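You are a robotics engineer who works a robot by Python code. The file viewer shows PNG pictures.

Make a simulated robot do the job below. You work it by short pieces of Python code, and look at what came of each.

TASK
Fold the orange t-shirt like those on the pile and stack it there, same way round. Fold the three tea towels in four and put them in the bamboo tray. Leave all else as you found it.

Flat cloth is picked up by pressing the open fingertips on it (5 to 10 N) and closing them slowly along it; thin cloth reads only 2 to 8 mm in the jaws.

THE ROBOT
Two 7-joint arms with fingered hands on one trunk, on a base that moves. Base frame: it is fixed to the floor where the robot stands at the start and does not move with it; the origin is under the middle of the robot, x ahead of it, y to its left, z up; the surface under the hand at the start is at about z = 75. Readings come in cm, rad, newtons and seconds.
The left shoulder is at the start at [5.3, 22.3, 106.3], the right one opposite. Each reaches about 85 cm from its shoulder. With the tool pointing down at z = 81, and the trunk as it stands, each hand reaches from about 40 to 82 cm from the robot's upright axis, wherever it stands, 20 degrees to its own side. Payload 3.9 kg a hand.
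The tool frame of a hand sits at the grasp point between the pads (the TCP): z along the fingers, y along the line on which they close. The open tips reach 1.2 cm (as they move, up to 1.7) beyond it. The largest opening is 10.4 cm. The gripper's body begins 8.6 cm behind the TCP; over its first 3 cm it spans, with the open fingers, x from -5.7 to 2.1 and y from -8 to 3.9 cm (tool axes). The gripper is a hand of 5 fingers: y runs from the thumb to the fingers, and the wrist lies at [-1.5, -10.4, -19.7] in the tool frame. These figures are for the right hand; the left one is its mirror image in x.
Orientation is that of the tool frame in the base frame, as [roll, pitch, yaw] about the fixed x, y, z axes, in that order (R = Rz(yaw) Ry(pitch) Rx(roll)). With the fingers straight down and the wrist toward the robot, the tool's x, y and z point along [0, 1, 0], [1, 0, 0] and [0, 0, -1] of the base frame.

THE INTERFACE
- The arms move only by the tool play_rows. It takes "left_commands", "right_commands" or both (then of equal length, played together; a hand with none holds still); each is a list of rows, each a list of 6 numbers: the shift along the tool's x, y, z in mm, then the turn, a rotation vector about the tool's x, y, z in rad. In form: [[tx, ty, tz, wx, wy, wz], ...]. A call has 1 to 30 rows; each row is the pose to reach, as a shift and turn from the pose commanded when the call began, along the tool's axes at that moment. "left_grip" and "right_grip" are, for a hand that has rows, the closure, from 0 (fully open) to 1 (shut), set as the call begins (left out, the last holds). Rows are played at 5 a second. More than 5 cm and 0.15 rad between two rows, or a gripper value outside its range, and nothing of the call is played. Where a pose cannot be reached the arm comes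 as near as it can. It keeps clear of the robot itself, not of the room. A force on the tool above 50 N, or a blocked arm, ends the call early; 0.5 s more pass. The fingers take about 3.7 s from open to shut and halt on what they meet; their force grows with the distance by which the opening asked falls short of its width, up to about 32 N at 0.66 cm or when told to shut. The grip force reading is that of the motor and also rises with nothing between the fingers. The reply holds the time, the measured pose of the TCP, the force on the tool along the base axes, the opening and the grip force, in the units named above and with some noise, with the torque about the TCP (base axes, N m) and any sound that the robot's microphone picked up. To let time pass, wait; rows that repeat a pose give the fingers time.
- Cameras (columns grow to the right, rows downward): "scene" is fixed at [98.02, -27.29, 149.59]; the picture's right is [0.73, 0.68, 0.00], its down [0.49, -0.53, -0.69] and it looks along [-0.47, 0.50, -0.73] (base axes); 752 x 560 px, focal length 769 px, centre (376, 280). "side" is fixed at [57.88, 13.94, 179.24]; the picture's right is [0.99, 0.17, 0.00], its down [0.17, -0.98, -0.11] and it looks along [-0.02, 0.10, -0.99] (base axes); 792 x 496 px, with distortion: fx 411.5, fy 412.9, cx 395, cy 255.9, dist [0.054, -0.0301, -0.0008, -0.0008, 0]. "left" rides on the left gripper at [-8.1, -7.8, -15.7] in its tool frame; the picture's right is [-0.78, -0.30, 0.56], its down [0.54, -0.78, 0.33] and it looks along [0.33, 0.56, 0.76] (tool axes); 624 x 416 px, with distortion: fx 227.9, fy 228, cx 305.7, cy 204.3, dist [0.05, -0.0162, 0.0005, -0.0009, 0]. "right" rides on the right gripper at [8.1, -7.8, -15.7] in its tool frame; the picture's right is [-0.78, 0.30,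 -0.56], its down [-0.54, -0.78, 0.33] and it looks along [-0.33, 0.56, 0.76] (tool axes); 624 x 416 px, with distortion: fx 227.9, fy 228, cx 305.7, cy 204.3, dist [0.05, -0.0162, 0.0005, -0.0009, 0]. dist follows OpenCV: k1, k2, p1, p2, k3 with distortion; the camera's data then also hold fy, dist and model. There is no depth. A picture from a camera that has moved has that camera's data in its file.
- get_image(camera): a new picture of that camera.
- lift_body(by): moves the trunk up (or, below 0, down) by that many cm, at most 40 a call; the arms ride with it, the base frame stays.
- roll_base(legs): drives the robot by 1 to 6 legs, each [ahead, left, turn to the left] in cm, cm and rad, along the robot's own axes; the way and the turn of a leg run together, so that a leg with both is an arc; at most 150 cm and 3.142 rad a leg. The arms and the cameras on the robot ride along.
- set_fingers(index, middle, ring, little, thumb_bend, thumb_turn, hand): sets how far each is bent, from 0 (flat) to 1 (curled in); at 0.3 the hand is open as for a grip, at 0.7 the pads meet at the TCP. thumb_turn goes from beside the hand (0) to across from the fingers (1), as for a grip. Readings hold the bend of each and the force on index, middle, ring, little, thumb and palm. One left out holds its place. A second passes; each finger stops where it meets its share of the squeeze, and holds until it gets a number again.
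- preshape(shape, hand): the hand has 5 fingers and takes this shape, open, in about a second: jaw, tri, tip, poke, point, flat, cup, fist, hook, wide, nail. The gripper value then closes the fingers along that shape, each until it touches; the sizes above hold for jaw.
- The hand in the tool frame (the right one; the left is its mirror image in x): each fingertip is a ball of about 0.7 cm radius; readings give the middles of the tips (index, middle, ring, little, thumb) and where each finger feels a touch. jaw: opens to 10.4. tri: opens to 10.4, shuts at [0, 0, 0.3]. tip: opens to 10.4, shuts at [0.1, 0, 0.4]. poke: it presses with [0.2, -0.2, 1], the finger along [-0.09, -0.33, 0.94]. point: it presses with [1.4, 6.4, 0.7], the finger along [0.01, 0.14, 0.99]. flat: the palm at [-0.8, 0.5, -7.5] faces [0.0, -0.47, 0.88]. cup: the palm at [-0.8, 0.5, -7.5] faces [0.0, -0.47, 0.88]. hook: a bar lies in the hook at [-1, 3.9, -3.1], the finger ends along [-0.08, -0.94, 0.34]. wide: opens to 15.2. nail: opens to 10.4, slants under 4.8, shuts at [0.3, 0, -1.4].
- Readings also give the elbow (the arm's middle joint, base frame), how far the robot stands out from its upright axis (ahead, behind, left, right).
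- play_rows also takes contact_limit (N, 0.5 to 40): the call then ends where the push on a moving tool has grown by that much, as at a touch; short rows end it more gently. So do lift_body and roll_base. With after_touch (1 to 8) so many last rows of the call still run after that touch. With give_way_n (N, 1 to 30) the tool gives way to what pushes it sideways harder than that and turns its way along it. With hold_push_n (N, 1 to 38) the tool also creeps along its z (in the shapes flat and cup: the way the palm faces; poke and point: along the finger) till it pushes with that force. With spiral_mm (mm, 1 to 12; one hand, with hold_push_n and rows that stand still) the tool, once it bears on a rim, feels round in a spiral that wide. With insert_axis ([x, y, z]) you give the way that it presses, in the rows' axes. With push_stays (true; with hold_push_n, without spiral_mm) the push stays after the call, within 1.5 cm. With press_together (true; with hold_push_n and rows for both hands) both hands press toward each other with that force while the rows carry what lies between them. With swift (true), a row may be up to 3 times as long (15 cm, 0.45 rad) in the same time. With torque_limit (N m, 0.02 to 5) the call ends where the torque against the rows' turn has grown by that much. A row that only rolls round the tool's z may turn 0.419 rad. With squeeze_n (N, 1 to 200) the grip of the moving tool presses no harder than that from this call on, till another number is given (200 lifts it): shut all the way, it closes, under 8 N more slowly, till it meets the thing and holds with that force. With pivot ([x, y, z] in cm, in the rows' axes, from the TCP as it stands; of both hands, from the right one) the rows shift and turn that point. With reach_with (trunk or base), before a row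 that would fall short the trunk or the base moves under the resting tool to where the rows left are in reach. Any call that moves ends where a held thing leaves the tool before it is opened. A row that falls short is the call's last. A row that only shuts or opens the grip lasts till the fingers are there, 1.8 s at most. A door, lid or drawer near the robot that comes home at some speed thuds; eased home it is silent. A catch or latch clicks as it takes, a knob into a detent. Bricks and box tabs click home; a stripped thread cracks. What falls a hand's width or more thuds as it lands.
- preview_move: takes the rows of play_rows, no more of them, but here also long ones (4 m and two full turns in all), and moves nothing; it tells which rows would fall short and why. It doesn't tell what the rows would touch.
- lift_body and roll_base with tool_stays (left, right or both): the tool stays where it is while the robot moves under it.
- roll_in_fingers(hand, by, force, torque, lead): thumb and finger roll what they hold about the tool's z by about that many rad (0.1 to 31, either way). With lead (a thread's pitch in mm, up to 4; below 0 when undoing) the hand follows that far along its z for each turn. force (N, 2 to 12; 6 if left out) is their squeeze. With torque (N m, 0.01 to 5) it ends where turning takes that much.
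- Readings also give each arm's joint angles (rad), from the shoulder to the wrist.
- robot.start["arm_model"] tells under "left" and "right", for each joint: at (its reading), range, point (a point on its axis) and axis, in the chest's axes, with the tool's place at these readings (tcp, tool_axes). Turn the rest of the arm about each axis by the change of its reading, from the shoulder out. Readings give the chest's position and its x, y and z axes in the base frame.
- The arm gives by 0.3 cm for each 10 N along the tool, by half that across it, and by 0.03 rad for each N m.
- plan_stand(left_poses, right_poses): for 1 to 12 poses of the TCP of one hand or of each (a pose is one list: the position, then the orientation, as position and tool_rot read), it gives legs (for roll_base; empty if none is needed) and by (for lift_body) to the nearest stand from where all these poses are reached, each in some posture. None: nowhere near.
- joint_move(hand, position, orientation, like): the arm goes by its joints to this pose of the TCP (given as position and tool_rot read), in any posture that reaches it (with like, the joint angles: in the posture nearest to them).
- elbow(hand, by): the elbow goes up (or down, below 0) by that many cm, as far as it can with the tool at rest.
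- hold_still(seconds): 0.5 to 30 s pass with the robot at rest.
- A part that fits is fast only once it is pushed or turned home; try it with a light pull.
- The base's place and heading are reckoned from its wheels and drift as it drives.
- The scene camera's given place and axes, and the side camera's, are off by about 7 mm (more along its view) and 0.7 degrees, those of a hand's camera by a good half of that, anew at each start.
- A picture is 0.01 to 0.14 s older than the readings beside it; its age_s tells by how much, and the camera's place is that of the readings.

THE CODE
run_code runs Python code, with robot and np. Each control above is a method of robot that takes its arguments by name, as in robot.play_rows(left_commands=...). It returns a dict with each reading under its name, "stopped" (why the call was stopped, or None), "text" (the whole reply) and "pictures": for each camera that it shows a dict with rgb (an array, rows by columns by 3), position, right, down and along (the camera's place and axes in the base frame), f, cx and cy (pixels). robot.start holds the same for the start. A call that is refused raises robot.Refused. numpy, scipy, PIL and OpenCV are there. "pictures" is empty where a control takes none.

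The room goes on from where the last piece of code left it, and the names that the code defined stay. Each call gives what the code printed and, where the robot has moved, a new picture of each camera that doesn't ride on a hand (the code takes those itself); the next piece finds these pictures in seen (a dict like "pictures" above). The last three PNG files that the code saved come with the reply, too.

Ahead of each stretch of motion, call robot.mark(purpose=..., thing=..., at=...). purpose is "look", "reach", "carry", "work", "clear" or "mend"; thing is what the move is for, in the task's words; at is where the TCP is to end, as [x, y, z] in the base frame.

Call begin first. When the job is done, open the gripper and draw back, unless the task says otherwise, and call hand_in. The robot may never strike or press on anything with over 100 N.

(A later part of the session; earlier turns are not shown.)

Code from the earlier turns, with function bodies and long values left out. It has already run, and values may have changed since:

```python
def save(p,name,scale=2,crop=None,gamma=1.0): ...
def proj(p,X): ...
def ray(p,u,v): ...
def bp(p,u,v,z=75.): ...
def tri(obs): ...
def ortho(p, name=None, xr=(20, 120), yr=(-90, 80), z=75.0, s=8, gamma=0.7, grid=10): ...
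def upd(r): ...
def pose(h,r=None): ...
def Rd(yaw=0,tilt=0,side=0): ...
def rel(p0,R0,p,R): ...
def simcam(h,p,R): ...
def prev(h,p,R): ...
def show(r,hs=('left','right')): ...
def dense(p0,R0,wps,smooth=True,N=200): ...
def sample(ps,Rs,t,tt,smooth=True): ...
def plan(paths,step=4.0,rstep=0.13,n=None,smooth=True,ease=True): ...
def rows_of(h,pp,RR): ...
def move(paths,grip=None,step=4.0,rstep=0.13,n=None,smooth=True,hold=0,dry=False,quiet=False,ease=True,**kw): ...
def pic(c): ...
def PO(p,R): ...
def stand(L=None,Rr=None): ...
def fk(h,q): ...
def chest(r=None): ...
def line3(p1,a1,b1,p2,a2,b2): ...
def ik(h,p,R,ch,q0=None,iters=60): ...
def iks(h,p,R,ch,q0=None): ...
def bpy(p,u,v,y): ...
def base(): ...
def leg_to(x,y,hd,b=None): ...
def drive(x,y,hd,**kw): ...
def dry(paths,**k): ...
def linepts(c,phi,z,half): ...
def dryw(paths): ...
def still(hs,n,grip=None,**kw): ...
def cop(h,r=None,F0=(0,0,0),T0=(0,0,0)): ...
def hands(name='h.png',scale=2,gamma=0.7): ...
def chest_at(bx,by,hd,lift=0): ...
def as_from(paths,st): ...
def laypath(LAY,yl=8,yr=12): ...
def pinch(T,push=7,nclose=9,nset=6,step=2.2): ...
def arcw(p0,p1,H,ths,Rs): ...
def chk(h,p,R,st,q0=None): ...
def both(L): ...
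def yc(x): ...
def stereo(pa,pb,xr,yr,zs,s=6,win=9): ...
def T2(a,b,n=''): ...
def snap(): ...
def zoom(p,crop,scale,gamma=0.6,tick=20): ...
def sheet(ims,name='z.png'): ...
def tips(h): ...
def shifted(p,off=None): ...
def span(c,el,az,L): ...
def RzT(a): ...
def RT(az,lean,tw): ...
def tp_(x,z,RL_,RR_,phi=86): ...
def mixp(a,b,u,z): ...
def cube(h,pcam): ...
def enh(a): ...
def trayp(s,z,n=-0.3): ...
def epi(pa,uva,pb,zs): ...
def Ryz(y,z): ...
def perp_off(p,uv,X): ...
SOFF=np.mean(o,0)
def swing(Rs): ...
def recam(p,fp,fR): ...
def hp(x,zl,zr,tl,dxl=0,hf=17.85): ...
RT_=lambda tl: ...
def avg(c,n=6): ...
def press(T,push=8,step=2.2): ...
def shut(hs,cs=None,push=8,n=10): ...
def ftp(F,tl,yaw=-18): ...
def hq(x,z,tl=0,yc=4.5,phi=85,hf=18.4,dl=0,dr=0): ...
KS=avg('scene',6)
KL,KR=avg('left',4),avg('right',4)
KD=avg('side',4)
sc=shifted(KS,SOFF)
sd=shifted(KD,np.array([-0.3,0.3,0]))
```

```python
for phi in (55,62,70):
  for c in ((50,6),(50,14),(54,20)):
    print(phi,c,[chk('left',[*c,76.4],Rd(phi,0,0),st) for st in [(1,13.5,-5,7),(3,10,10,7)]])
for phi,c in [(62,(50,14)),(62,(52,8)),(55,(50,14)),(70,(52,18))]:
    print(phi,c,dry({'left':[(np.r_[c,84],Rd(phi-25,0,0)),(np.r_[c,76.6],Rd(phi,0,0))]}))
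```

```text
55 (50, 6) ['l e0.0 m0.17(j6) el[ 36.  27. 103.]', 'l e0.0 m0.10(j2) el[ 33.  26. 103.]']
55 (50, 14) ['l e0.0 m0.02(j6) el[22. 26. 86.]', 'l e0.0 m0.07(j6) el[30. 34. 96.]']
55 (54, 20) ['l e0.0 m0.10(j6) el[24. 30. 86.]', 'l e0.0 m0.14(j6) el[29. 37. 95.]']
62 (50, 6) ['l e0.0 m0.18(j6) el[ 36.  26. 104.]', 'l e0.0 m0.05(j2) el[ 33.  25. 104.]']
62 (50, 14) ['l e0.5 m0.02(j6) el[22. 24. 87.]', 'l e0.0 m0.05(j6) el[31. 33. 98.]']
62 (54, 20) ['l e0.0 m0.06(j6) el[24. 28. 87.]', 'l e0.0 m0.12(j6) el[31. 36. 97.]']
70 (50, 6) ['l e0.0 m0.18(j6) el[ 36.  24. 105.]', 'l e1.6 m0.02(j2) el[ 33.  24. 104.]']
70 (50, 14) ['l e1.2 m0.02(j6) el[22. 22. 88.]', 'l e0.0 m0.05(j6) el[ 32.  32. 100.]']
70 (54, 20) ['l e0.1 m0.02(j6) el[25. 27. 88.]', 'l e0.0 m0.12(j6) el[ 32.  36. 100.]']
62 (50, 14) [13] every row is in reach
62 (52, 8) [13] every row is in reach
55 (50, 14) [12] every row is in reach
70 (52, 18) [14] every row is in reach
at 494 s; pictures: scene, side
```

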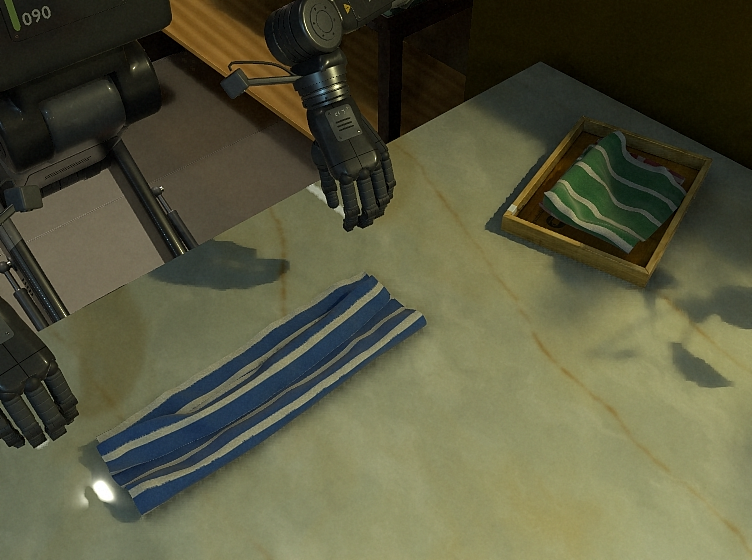

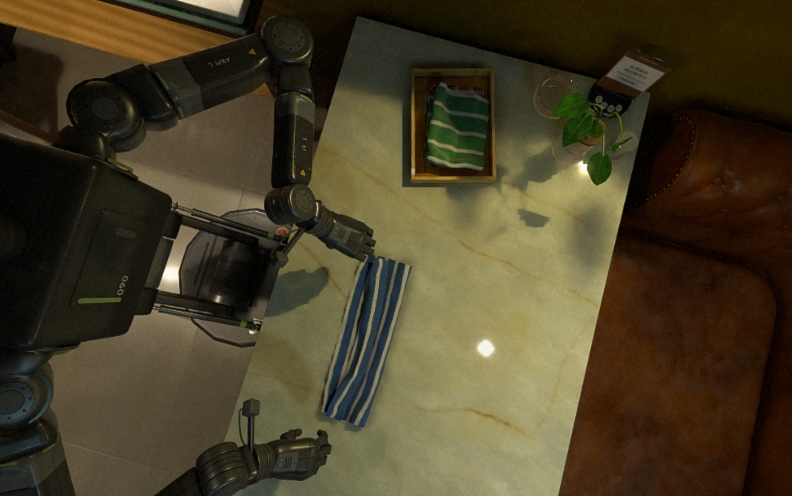

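```python
pl_=np.array([50.45,21.3]); pr_=np.array([46.5,-12.3]); Rl_=Rd(-3,2,0); Rr_=Rd(-15,2,0)
P={'left':[(np.r_[pl_+[-1,0.3],80.5],Rl_),(np.r_[pl_,76.7],Rl_)],'right':[(np.r_[pr_+[-0.6,-0.4],80.5],Rr_),(np.r_[pr_,76.65],Rr_)]}
d=dry(P,step=1.8); print(d)
robot.mark(purpose='mend',thing='blue tea towel, flap folded back',at=[*pl_,76.7])
r=move(P,step=1.8)
K=snap()
sheet([zoom(K['left'],(230,170,420,330),4.6),zoom(K['right'],(190,170,380,330),4.6)],'a.png')
```

```text
[8] every row is in reach
t 496.0 stopped: None
  left [50.51, 21.25, 76.67] [3.103, 0.002, 1.517] F [0.5, -0.2, 0.5] open 3.33 gf 8.8 ff [0.0, 0.0, 0.0, 0.0, 0.1, 0.0]
  right [46.57, -12.35, 76.61] [3.112, 0.005, 1.307] F [-0.5, -0.3, -0.4] open 3.17 gf 0.0 ff [0.0, 0.0, 0.1, 0.1, 0.0, 0.0]
at 496 s; pictures: scene, side, a.png
```

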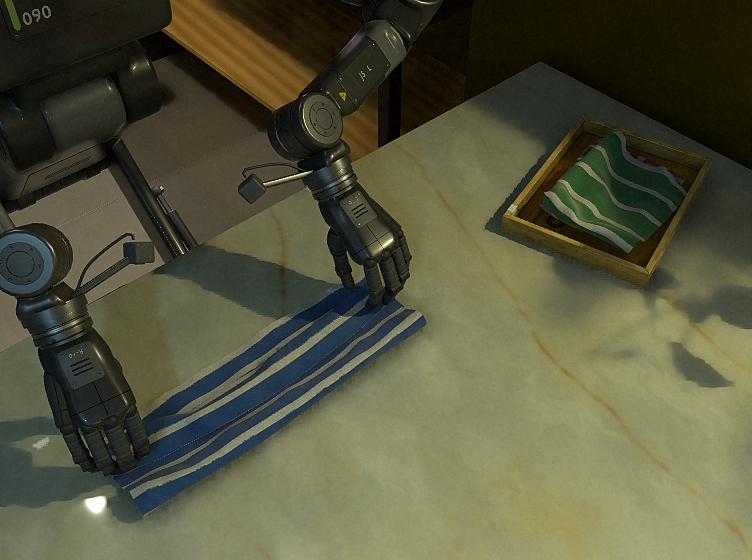

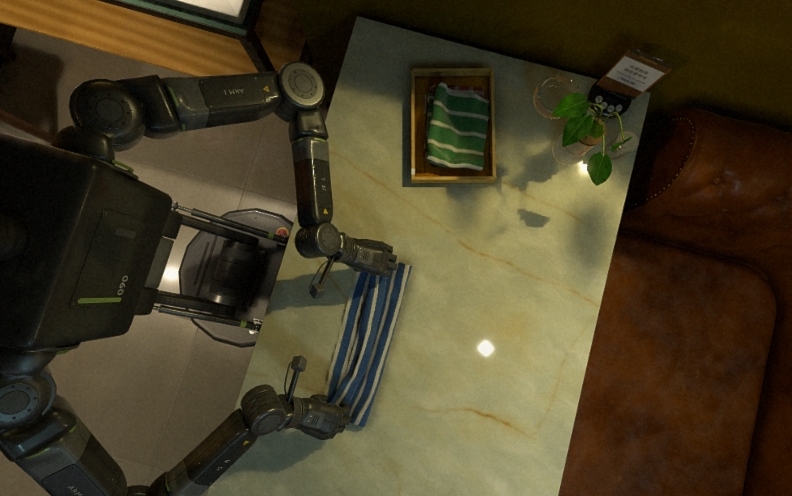

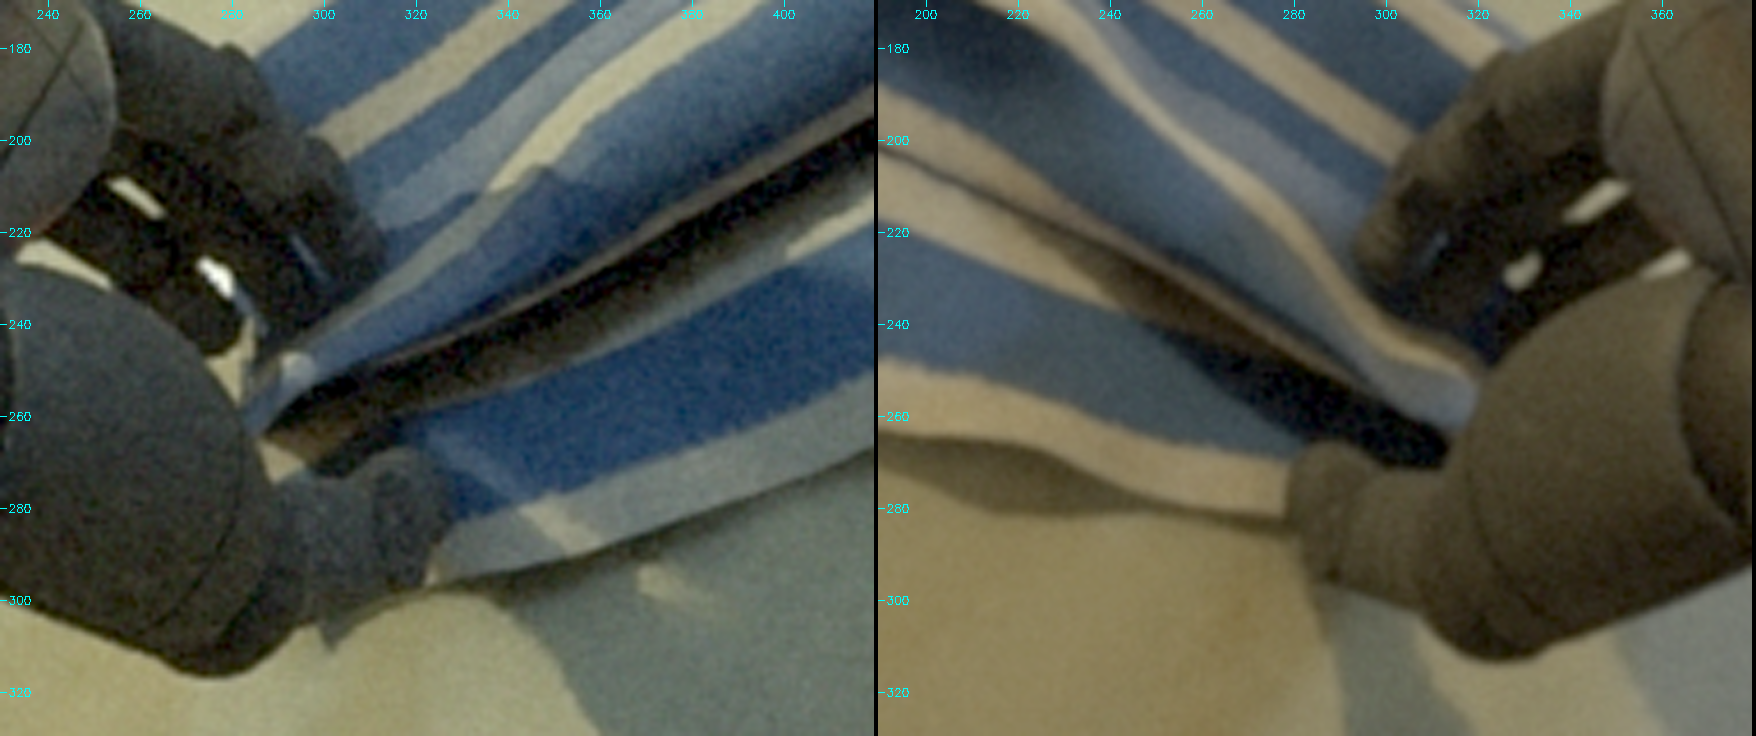

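```python
r=still(['left','right'],8,grip=1)
for h in ('left','right'): print(h,r[h+'_fingertips'])
l0,r0=pose('left')[0],pose('right')[0]
if r['left_finger_force']>15 and r['right_finger_force']>15:
    r=move({'left':[(l0+[1.5,0.2,6],Rd(-6,0,0))],'right':[(r0+[1,-0.3,6],Rd(-12,0,0))]},step=2)
K=snap()
sheet([zoom(K['left'],(230,150,480,380),3.6),zoom(K['right'],(130,150,380,380),3.6)],'a.png')
```

```text
t 499.6 stopped: None
  left [50.47, 21.27, 76.77] [3.103, 0.002, 1.517] F [0.0, -0.2, 2.6] open 0.13 gf 32.4 ff [0.0, 0.0, 0.1, 0.0, 0.1, 0.0]
  right [46.54, -12.34, 76.65] [3.112, 0.005, 1.307] F [-0.4, -0.2, -0.3] open 0.0 gf 32.2 ff [0.0, 0.0, 0.1, 0.0, 0.0, 0.1]
left [[-0.59, 1.22, 0.54], [1.03, 0.73, 0.37], [2.68, 0.25, 0.03], [4.27, 0.4, -1.18], [-0.06, 0.09, -0.14]]
right [[0.66, 0.49, 0.52], [-1.18, -0.02, 0.39], [-2.67, -0.07, 0.0], [-4.31, 0.03, -1.24], [0.1, -0.41, 0.3]]
t 500.9 stopped: None
  left [51.99, 21.52, 82.76] [-3.136, -0.002, 1.464] F [0.5, -0.3, 0.1] open 0.11 gf 31.7 ff [0.1, 0.1, 0.0, 0.0, 0.0, 0.1]
  right [47.52, -12.65, 82.65] [3.142, 0.0, 1.363] F [-0.2, 0.2, -1.0] open 0.0 gf 32.6 ff [0.1, 0.0, 0.0, 0.1, 0.0, 0.0]
at 501 s; pictures: scene, side, a.png
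```

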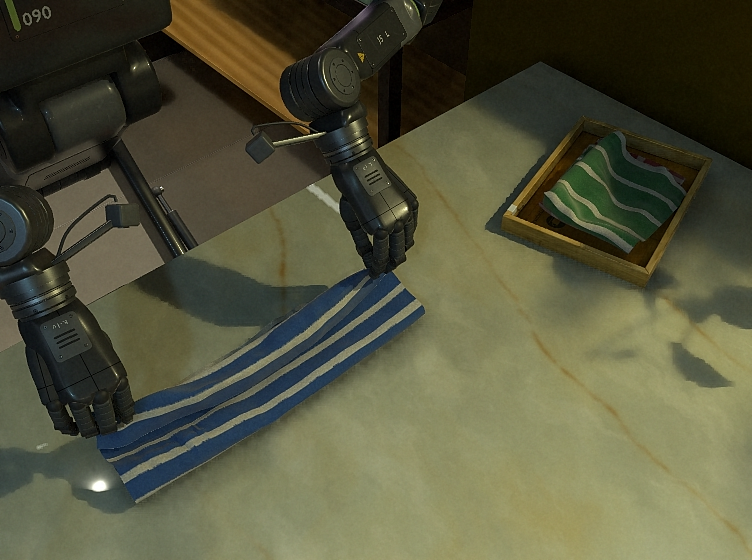

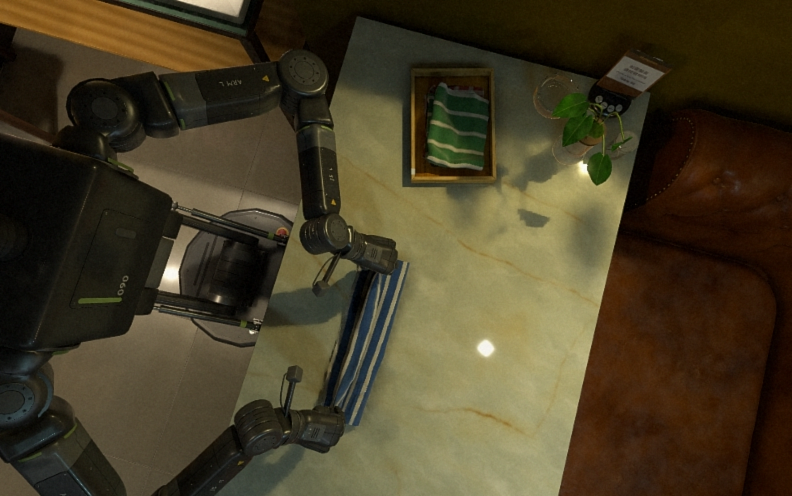

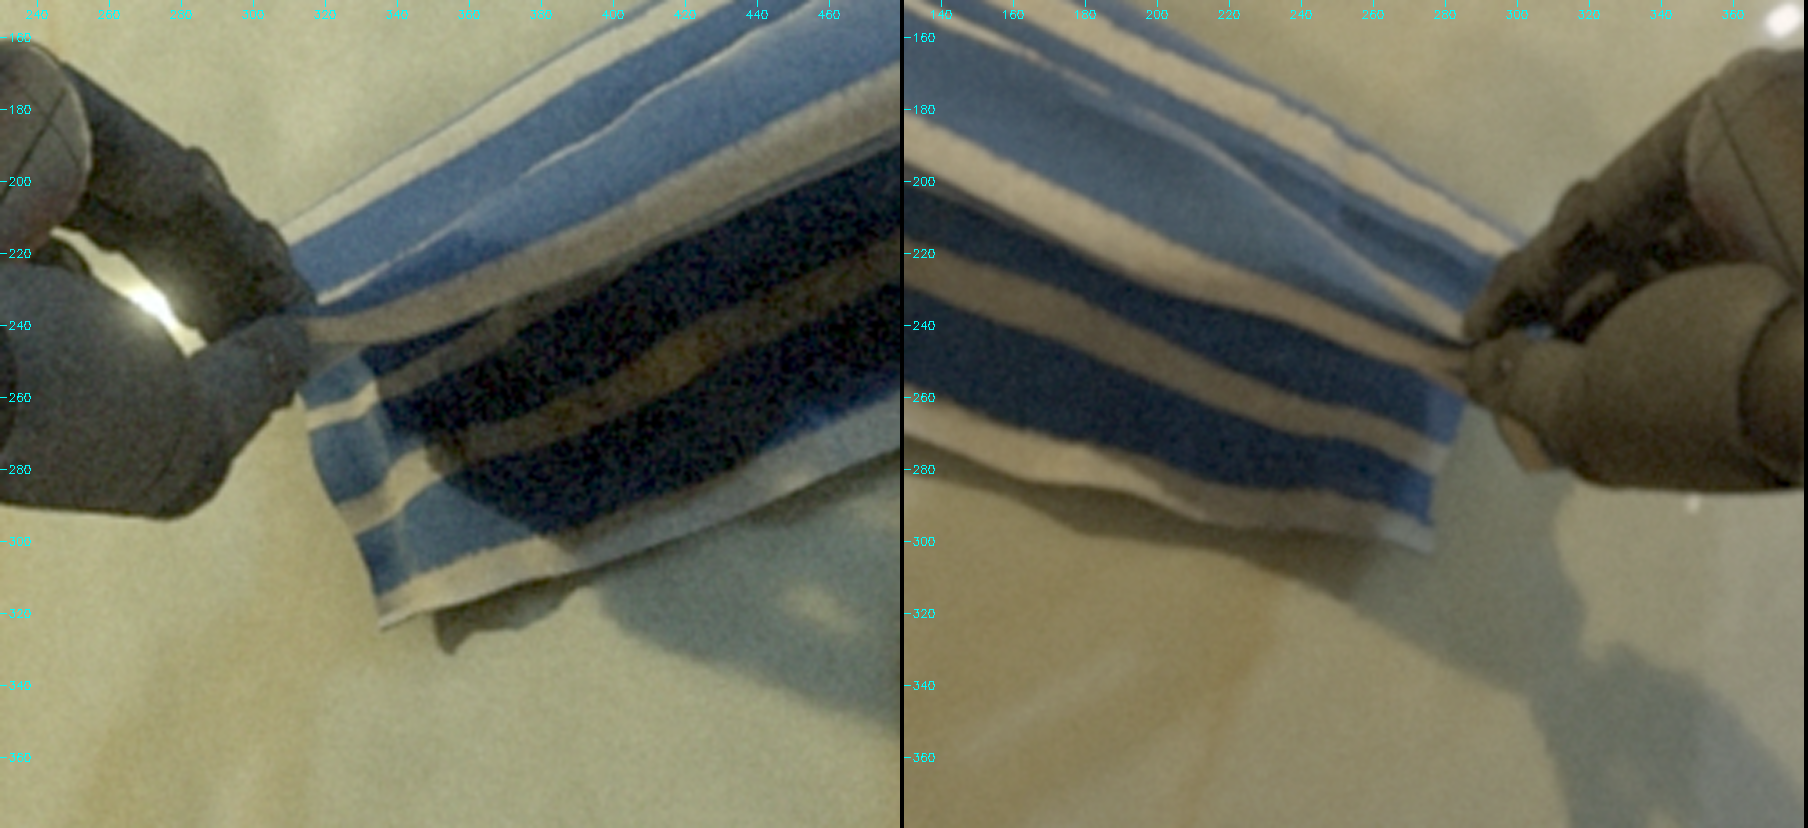

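```python
PH=70; nn=np.array([np.cos(np.radians(PH-90)),np.sin(np.radians(PH-90))]); C0=np.array([60.,6.])
def hr(s,z,tl=0,phi=PH,hf=17.3,c=None):
    l,rr=linepts(C0+s*nn if c is None else c,phi,z,hf); return (l,Rd(phi-90,tl,0)),(rr,Rd(phi-90,tl,0))
W=[hr(0,93,2,78,c=(55,5)),hr(0.5,104,4)]
LY=[hr(-0.5,100.6,2),hr(-4,98.4,-2),hr(-10.3,93,-7),hr(-18,86.5,-12),hr(-23.3,82.6,-15)]
print(dry(both(W+LY),step=3))
d=dry(both(W),step=3); print(d)
if 'every' in d:
    robot.mark(purpose='mend',thing='blue tea towel, hang it flat again',at=list(W[-1][0][0].round(1)))
    move(both(W),step=3,hold=4)
    K=snap()
    sheet([zoom(K['scene'],(40,100,560,520),2)],'a.png')
    sheet([zoom(K['left'],(250,100,624,416),2.4),zoom(K['right'],(0,100,374,416),2.4)],'b.png')
```

```text
[29] every row is in reach
[11] every row is in reach
t 504.4 stopped: None
  left [66.33, 22.12, 103.96] [3.068, 0.005, 1.22] F [0.4, 0.0, 0.2] open 0.0 gf 31.8 ff [0.1, 0.1, 0.0, 0.0, 0.0, 0.0]
  right [54.44, -10.42, 104.03] [3.065, -0.003, 1.222] F [0.1, -0.1, -0.8] open 0.0 gf 31.7 ff [0.0, 0.0, 0.0, 0.1, 0.0, 0.0]
at 505 s; pictures: scene, side, a.png, b.png
```

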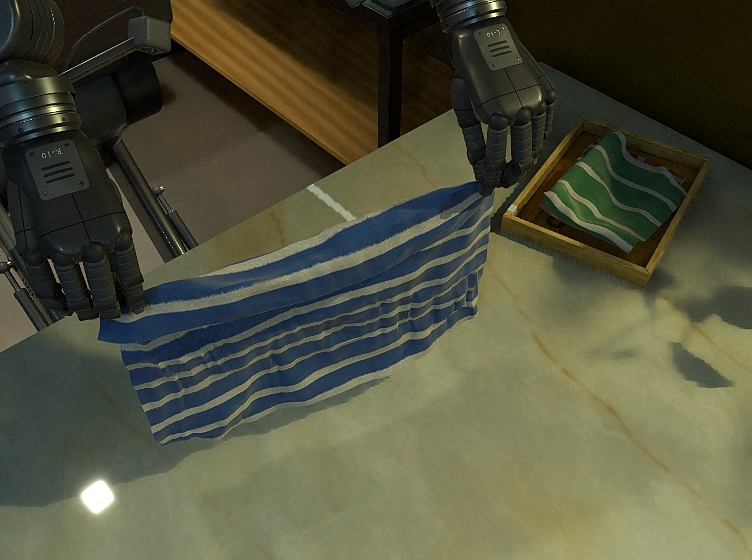

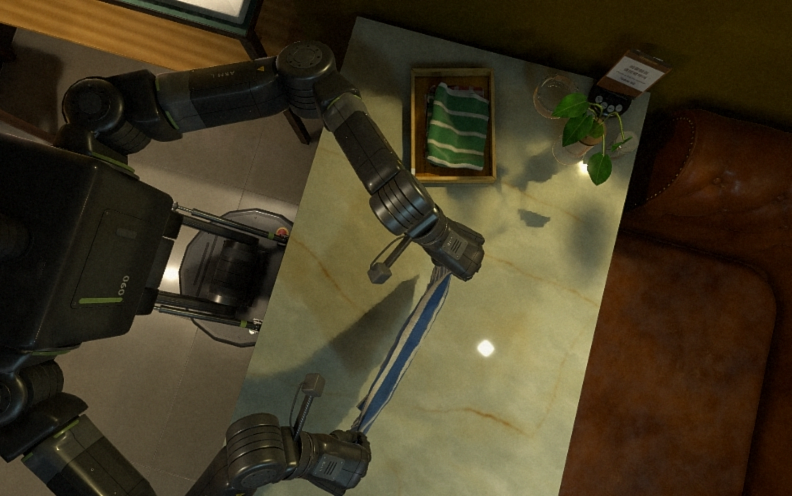

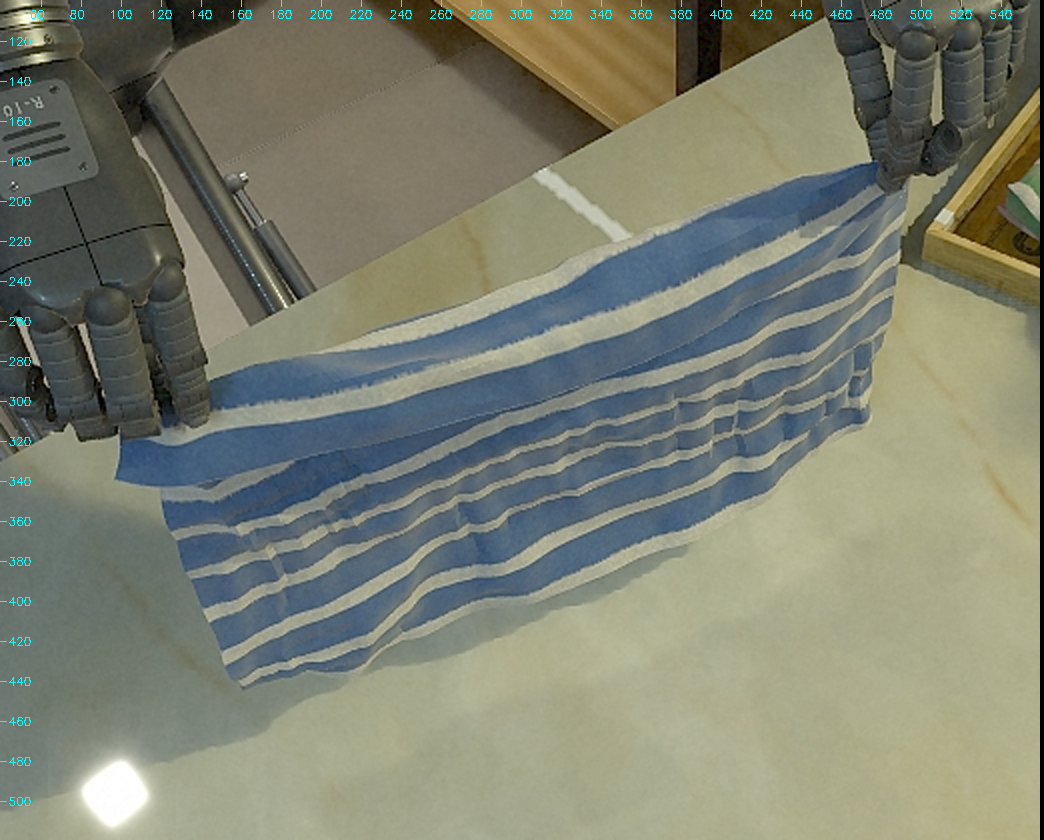

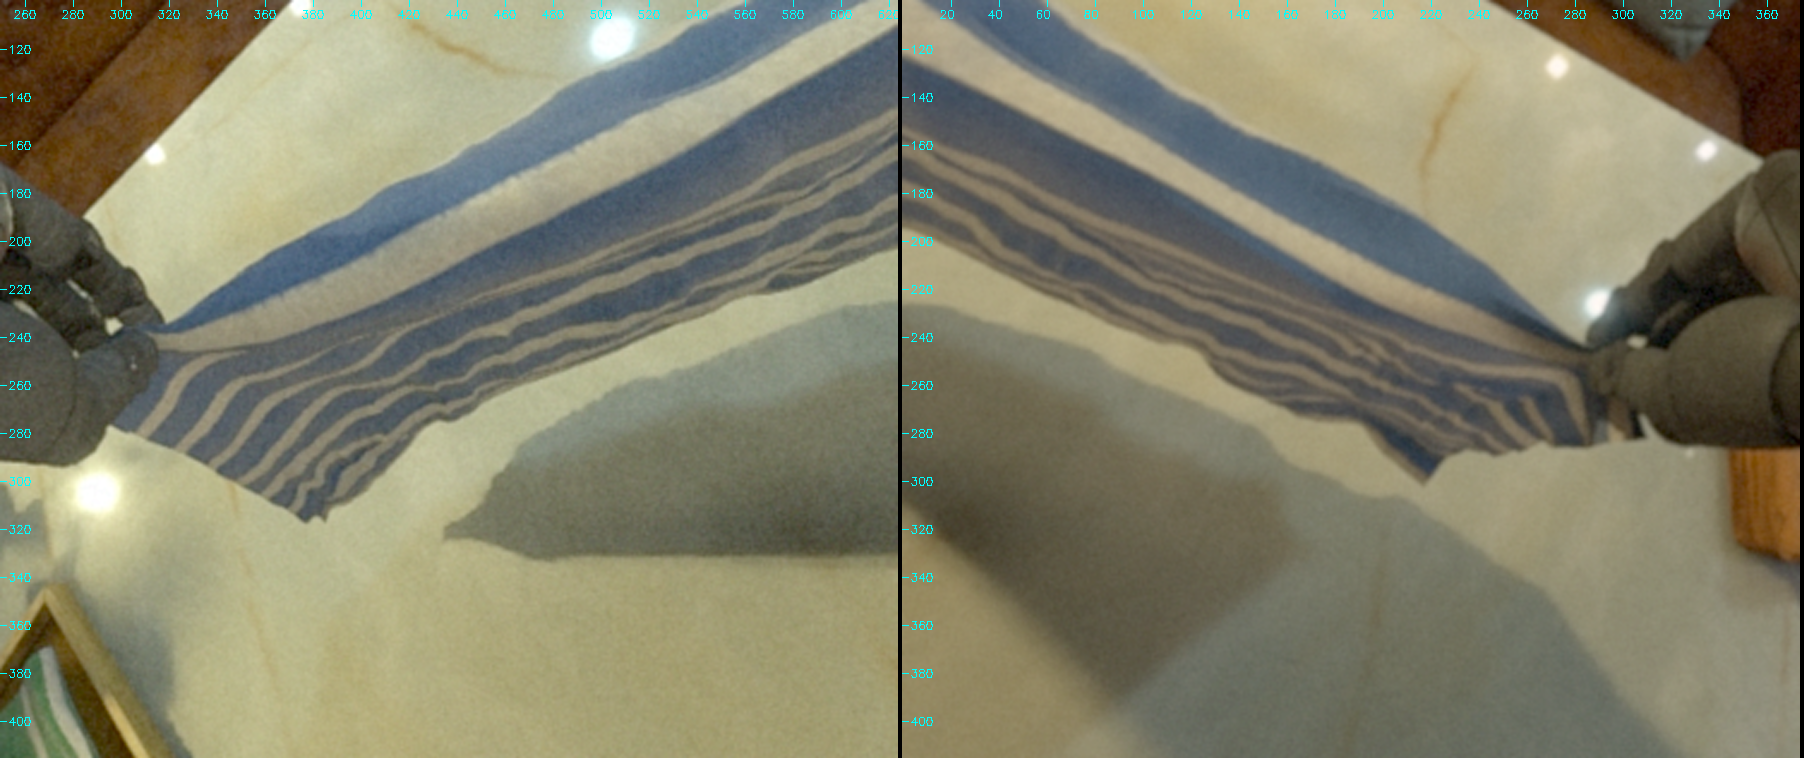

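```python
sc=shifted(K['scene'],SOFF)
T2((sc,474,311),(K['left'],384,316),'P1')
LY=[hr(-0.7,100.2,2),hr(-4.5,98.0,-2),hr(-10.6,92.6,-7),hr(-18,86.3,-12),hr(-23.3,82.6,-15)]
d=dry(both(LY),step=2.5); print(d)
if 'every' in d:
    robot.mark(purpose='work',thing='blue tea towel, lay it flat',at=list(LY[-1][0][0].round(1)))
    move(both(LY),step=2.5)
    K=snap(); sd=shifted(K['side'],np.array([-0.6,0.3,0])); sc=shifted(K['scene'],SOFF)
    sheet([ortho(sd,None,(28,72),(-18,36),75.3,16,grid=4),ortho(sc,None,(28,72),(-18,36),75.3,16,grid=4)],'a.png')
    sheet([zoom(K['left'],(200,60,624,416),2),zoom(K['right'],(0,60,424,416),2)],'b.png')
```

```text
P1 [64.6 26.5 79.1] [array([ 1.1, -0.4]), array([ 1., -0.])]
[16] every row is in reach
t 509.6 stopped: None
  left [44.12, 30.19, 82.61] [-2.88, -0.002, 1.225] F [0.2, -0.7, 0.0] open 0.0 gf 31.9 ff [0.0, 0.1, 0.0, 0.0, 0.0, 0.0]
  right [32.18, -2.36, 82.6] [-2.875, 0.002, 1.224] F [0.0, -0.1, -0.5] open 0.0 gf 32.1 ff [0.1, 0.1, 0.1, 0.0, 0.1, 0.1]
at 510 s; pictures: scene, side, a.png, b.png
```

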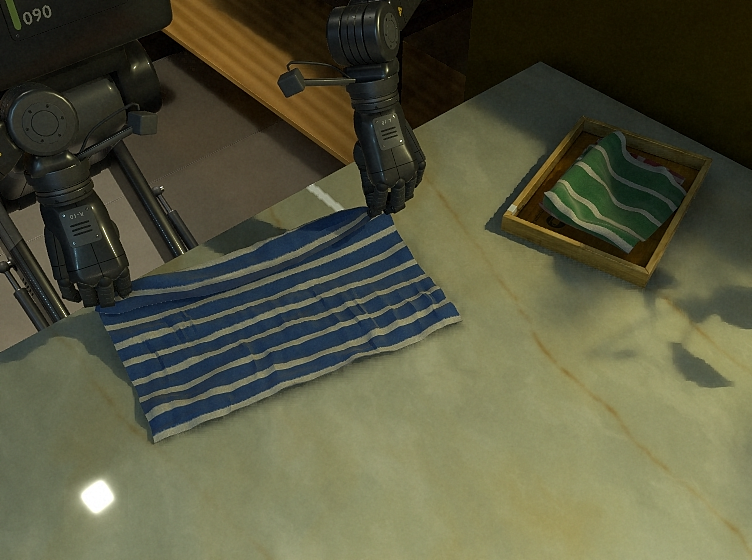

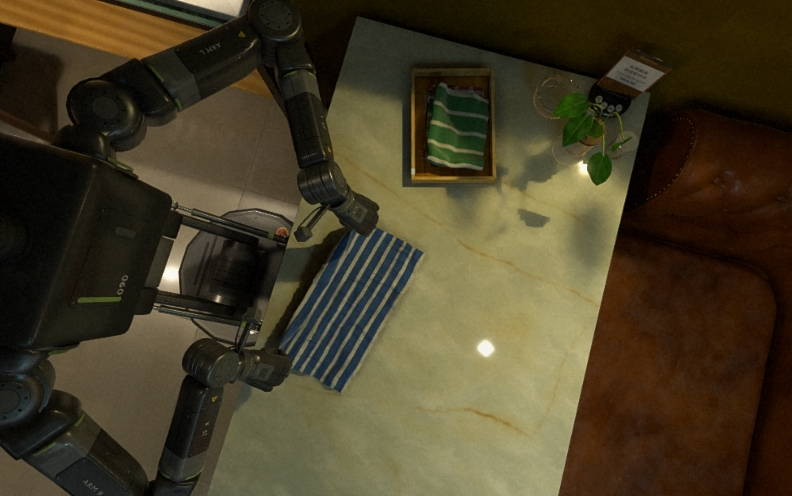

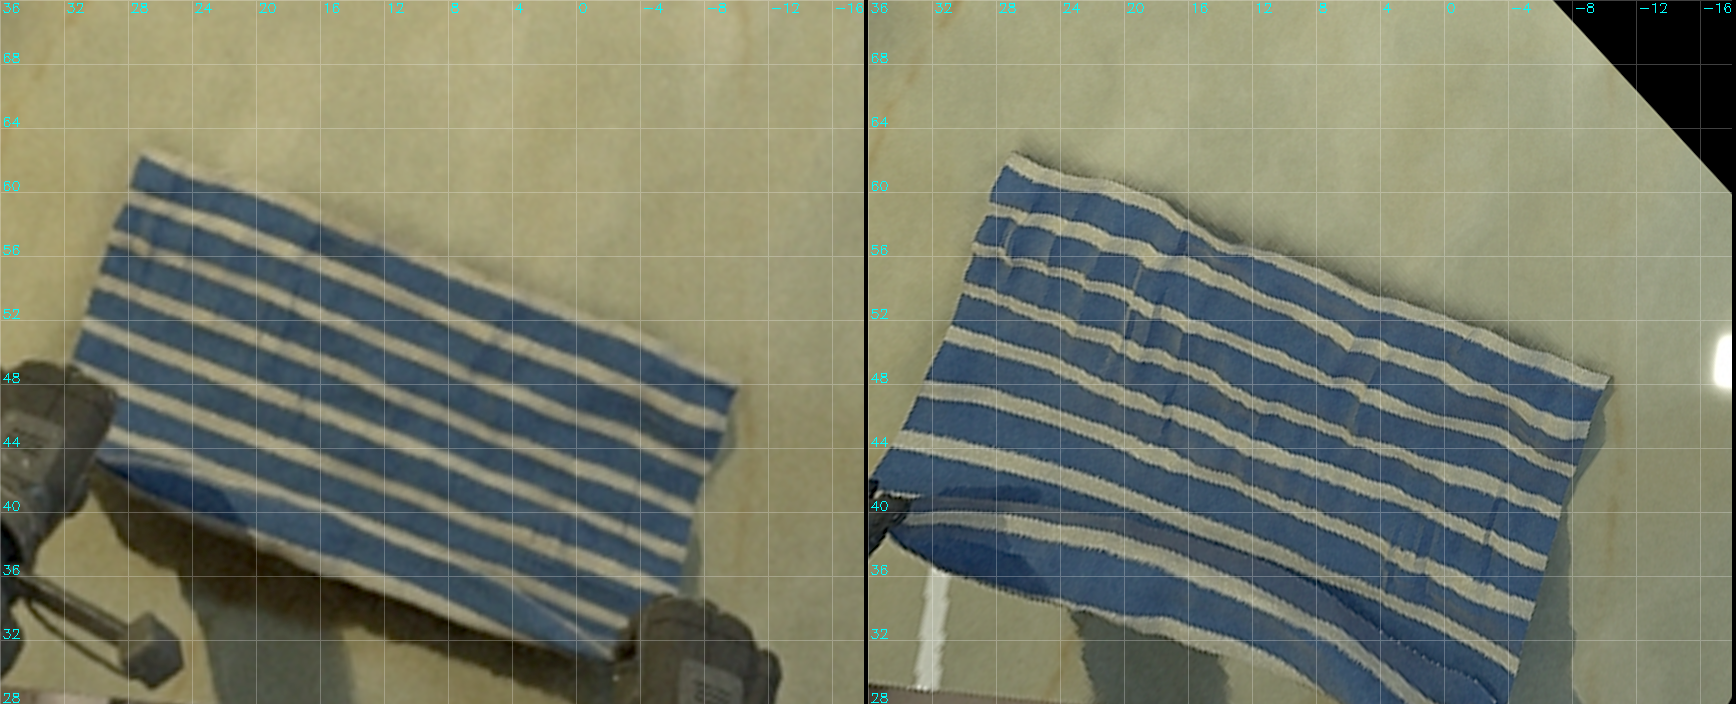

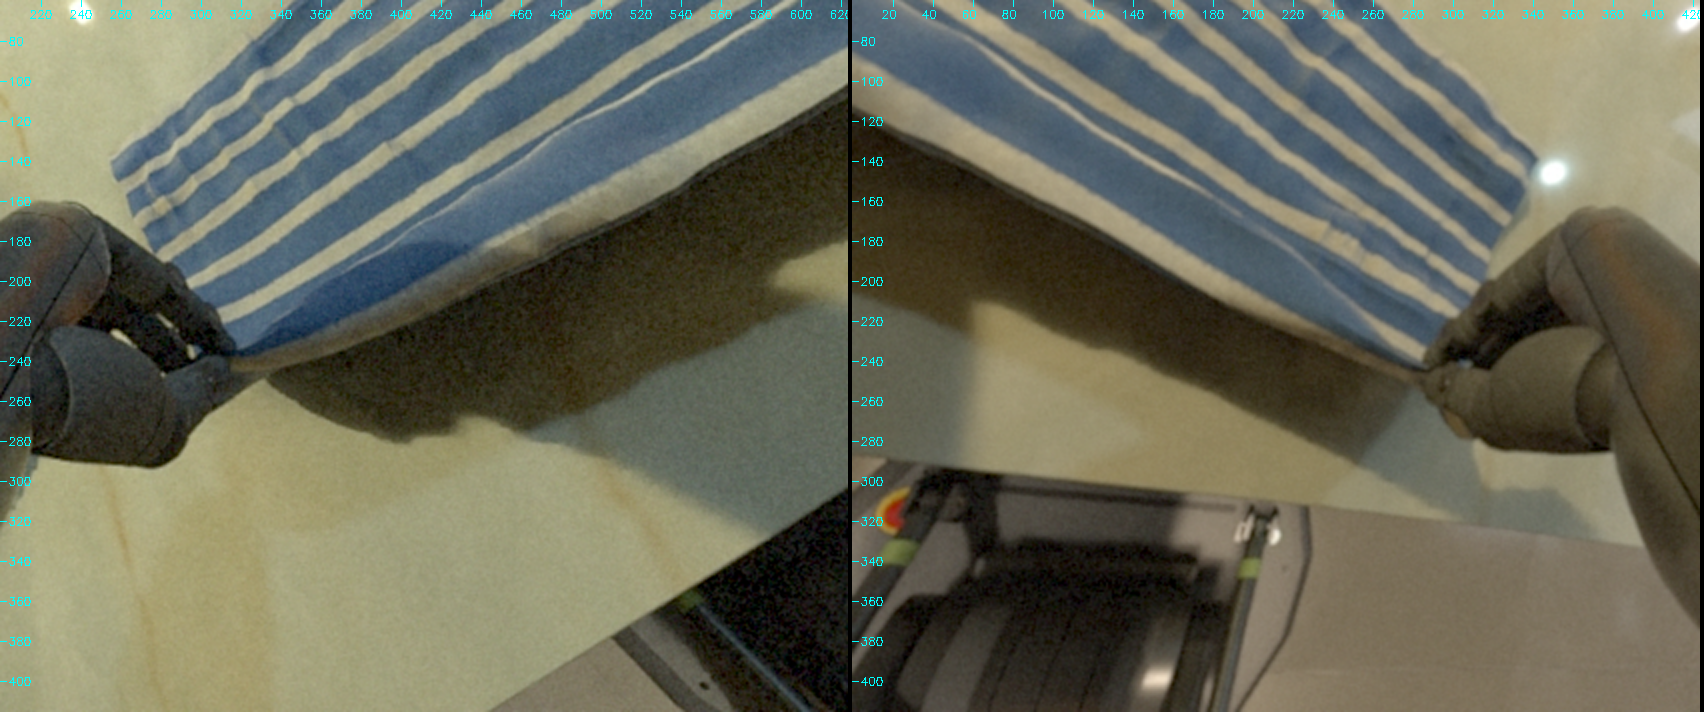

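```python
dd=np.array([0.357,0.934]); nv=np.array([0.934,-0.357])
bl=np.array([62.6,26.9])-2.5*dd; br=np.array([48.4,-10.3])+2.85*dd
def fp(s,z,tl): return (np.r_[bl+s*nv,z],Rd(-21,tl,0)),(np.r_[br+s*nv,z],Rd(-21,tl,0))
FO=[fp(-15.5,84.6,-5),fp(-10.5,84.8,9),fp(-6.2,82.5,20),fp(-4.1,80.0,24),fp(-4.6,77.7,20)]
d=dry(both(FO),step=2.0); print(d)
if 'every' in d:
    robot.mark(purpose='work',thing='blue tea towel, first fold',at=list(FO[-1][0][0].round(1)))
    move(both(FO),step=2.0)
    K=snap(); sd=shifted(K['side'],np.array([-0.6,0.3,0])); sc=shifted(K['scene'],SOFF)
    sheet([ortho(sd,None,(28,72),(-18,36),75.5,16,grid=4),ortho(sc,None,(28,72),(-18,36),75.5,16,grid=4)],'a.png')
    sheet([zoom(K['left'],(200,60,624,416),2),zoom(K['right'],(0,60,424,416),2)],'b.png')
    sheet([zoom(K['scene'],(60,230,500,470),4)],'c.png')
```

```text
[14] every row is in reach
t 512.9 stopped: None
  left [57.37, 26.16, 77.73] [2.791, 0.0, 1.203] F [1.1, 0.4, 0.7] open 0.0 gf 32.0 ff [0.0, 0.0, 0.0, 0.0, 0.1, 0.1]
  right [45.14, -6.0, 77.79] [2.791, -0.003, 1.206] F [-0.4, -0.2, -0.6] open 0.0 gf 31.7 ff [0.1, 0.0, 0.1, 0.0, 0.0, 0.1]
at 513 s; pictures: scene, side, a.png, b.png, c.png
```

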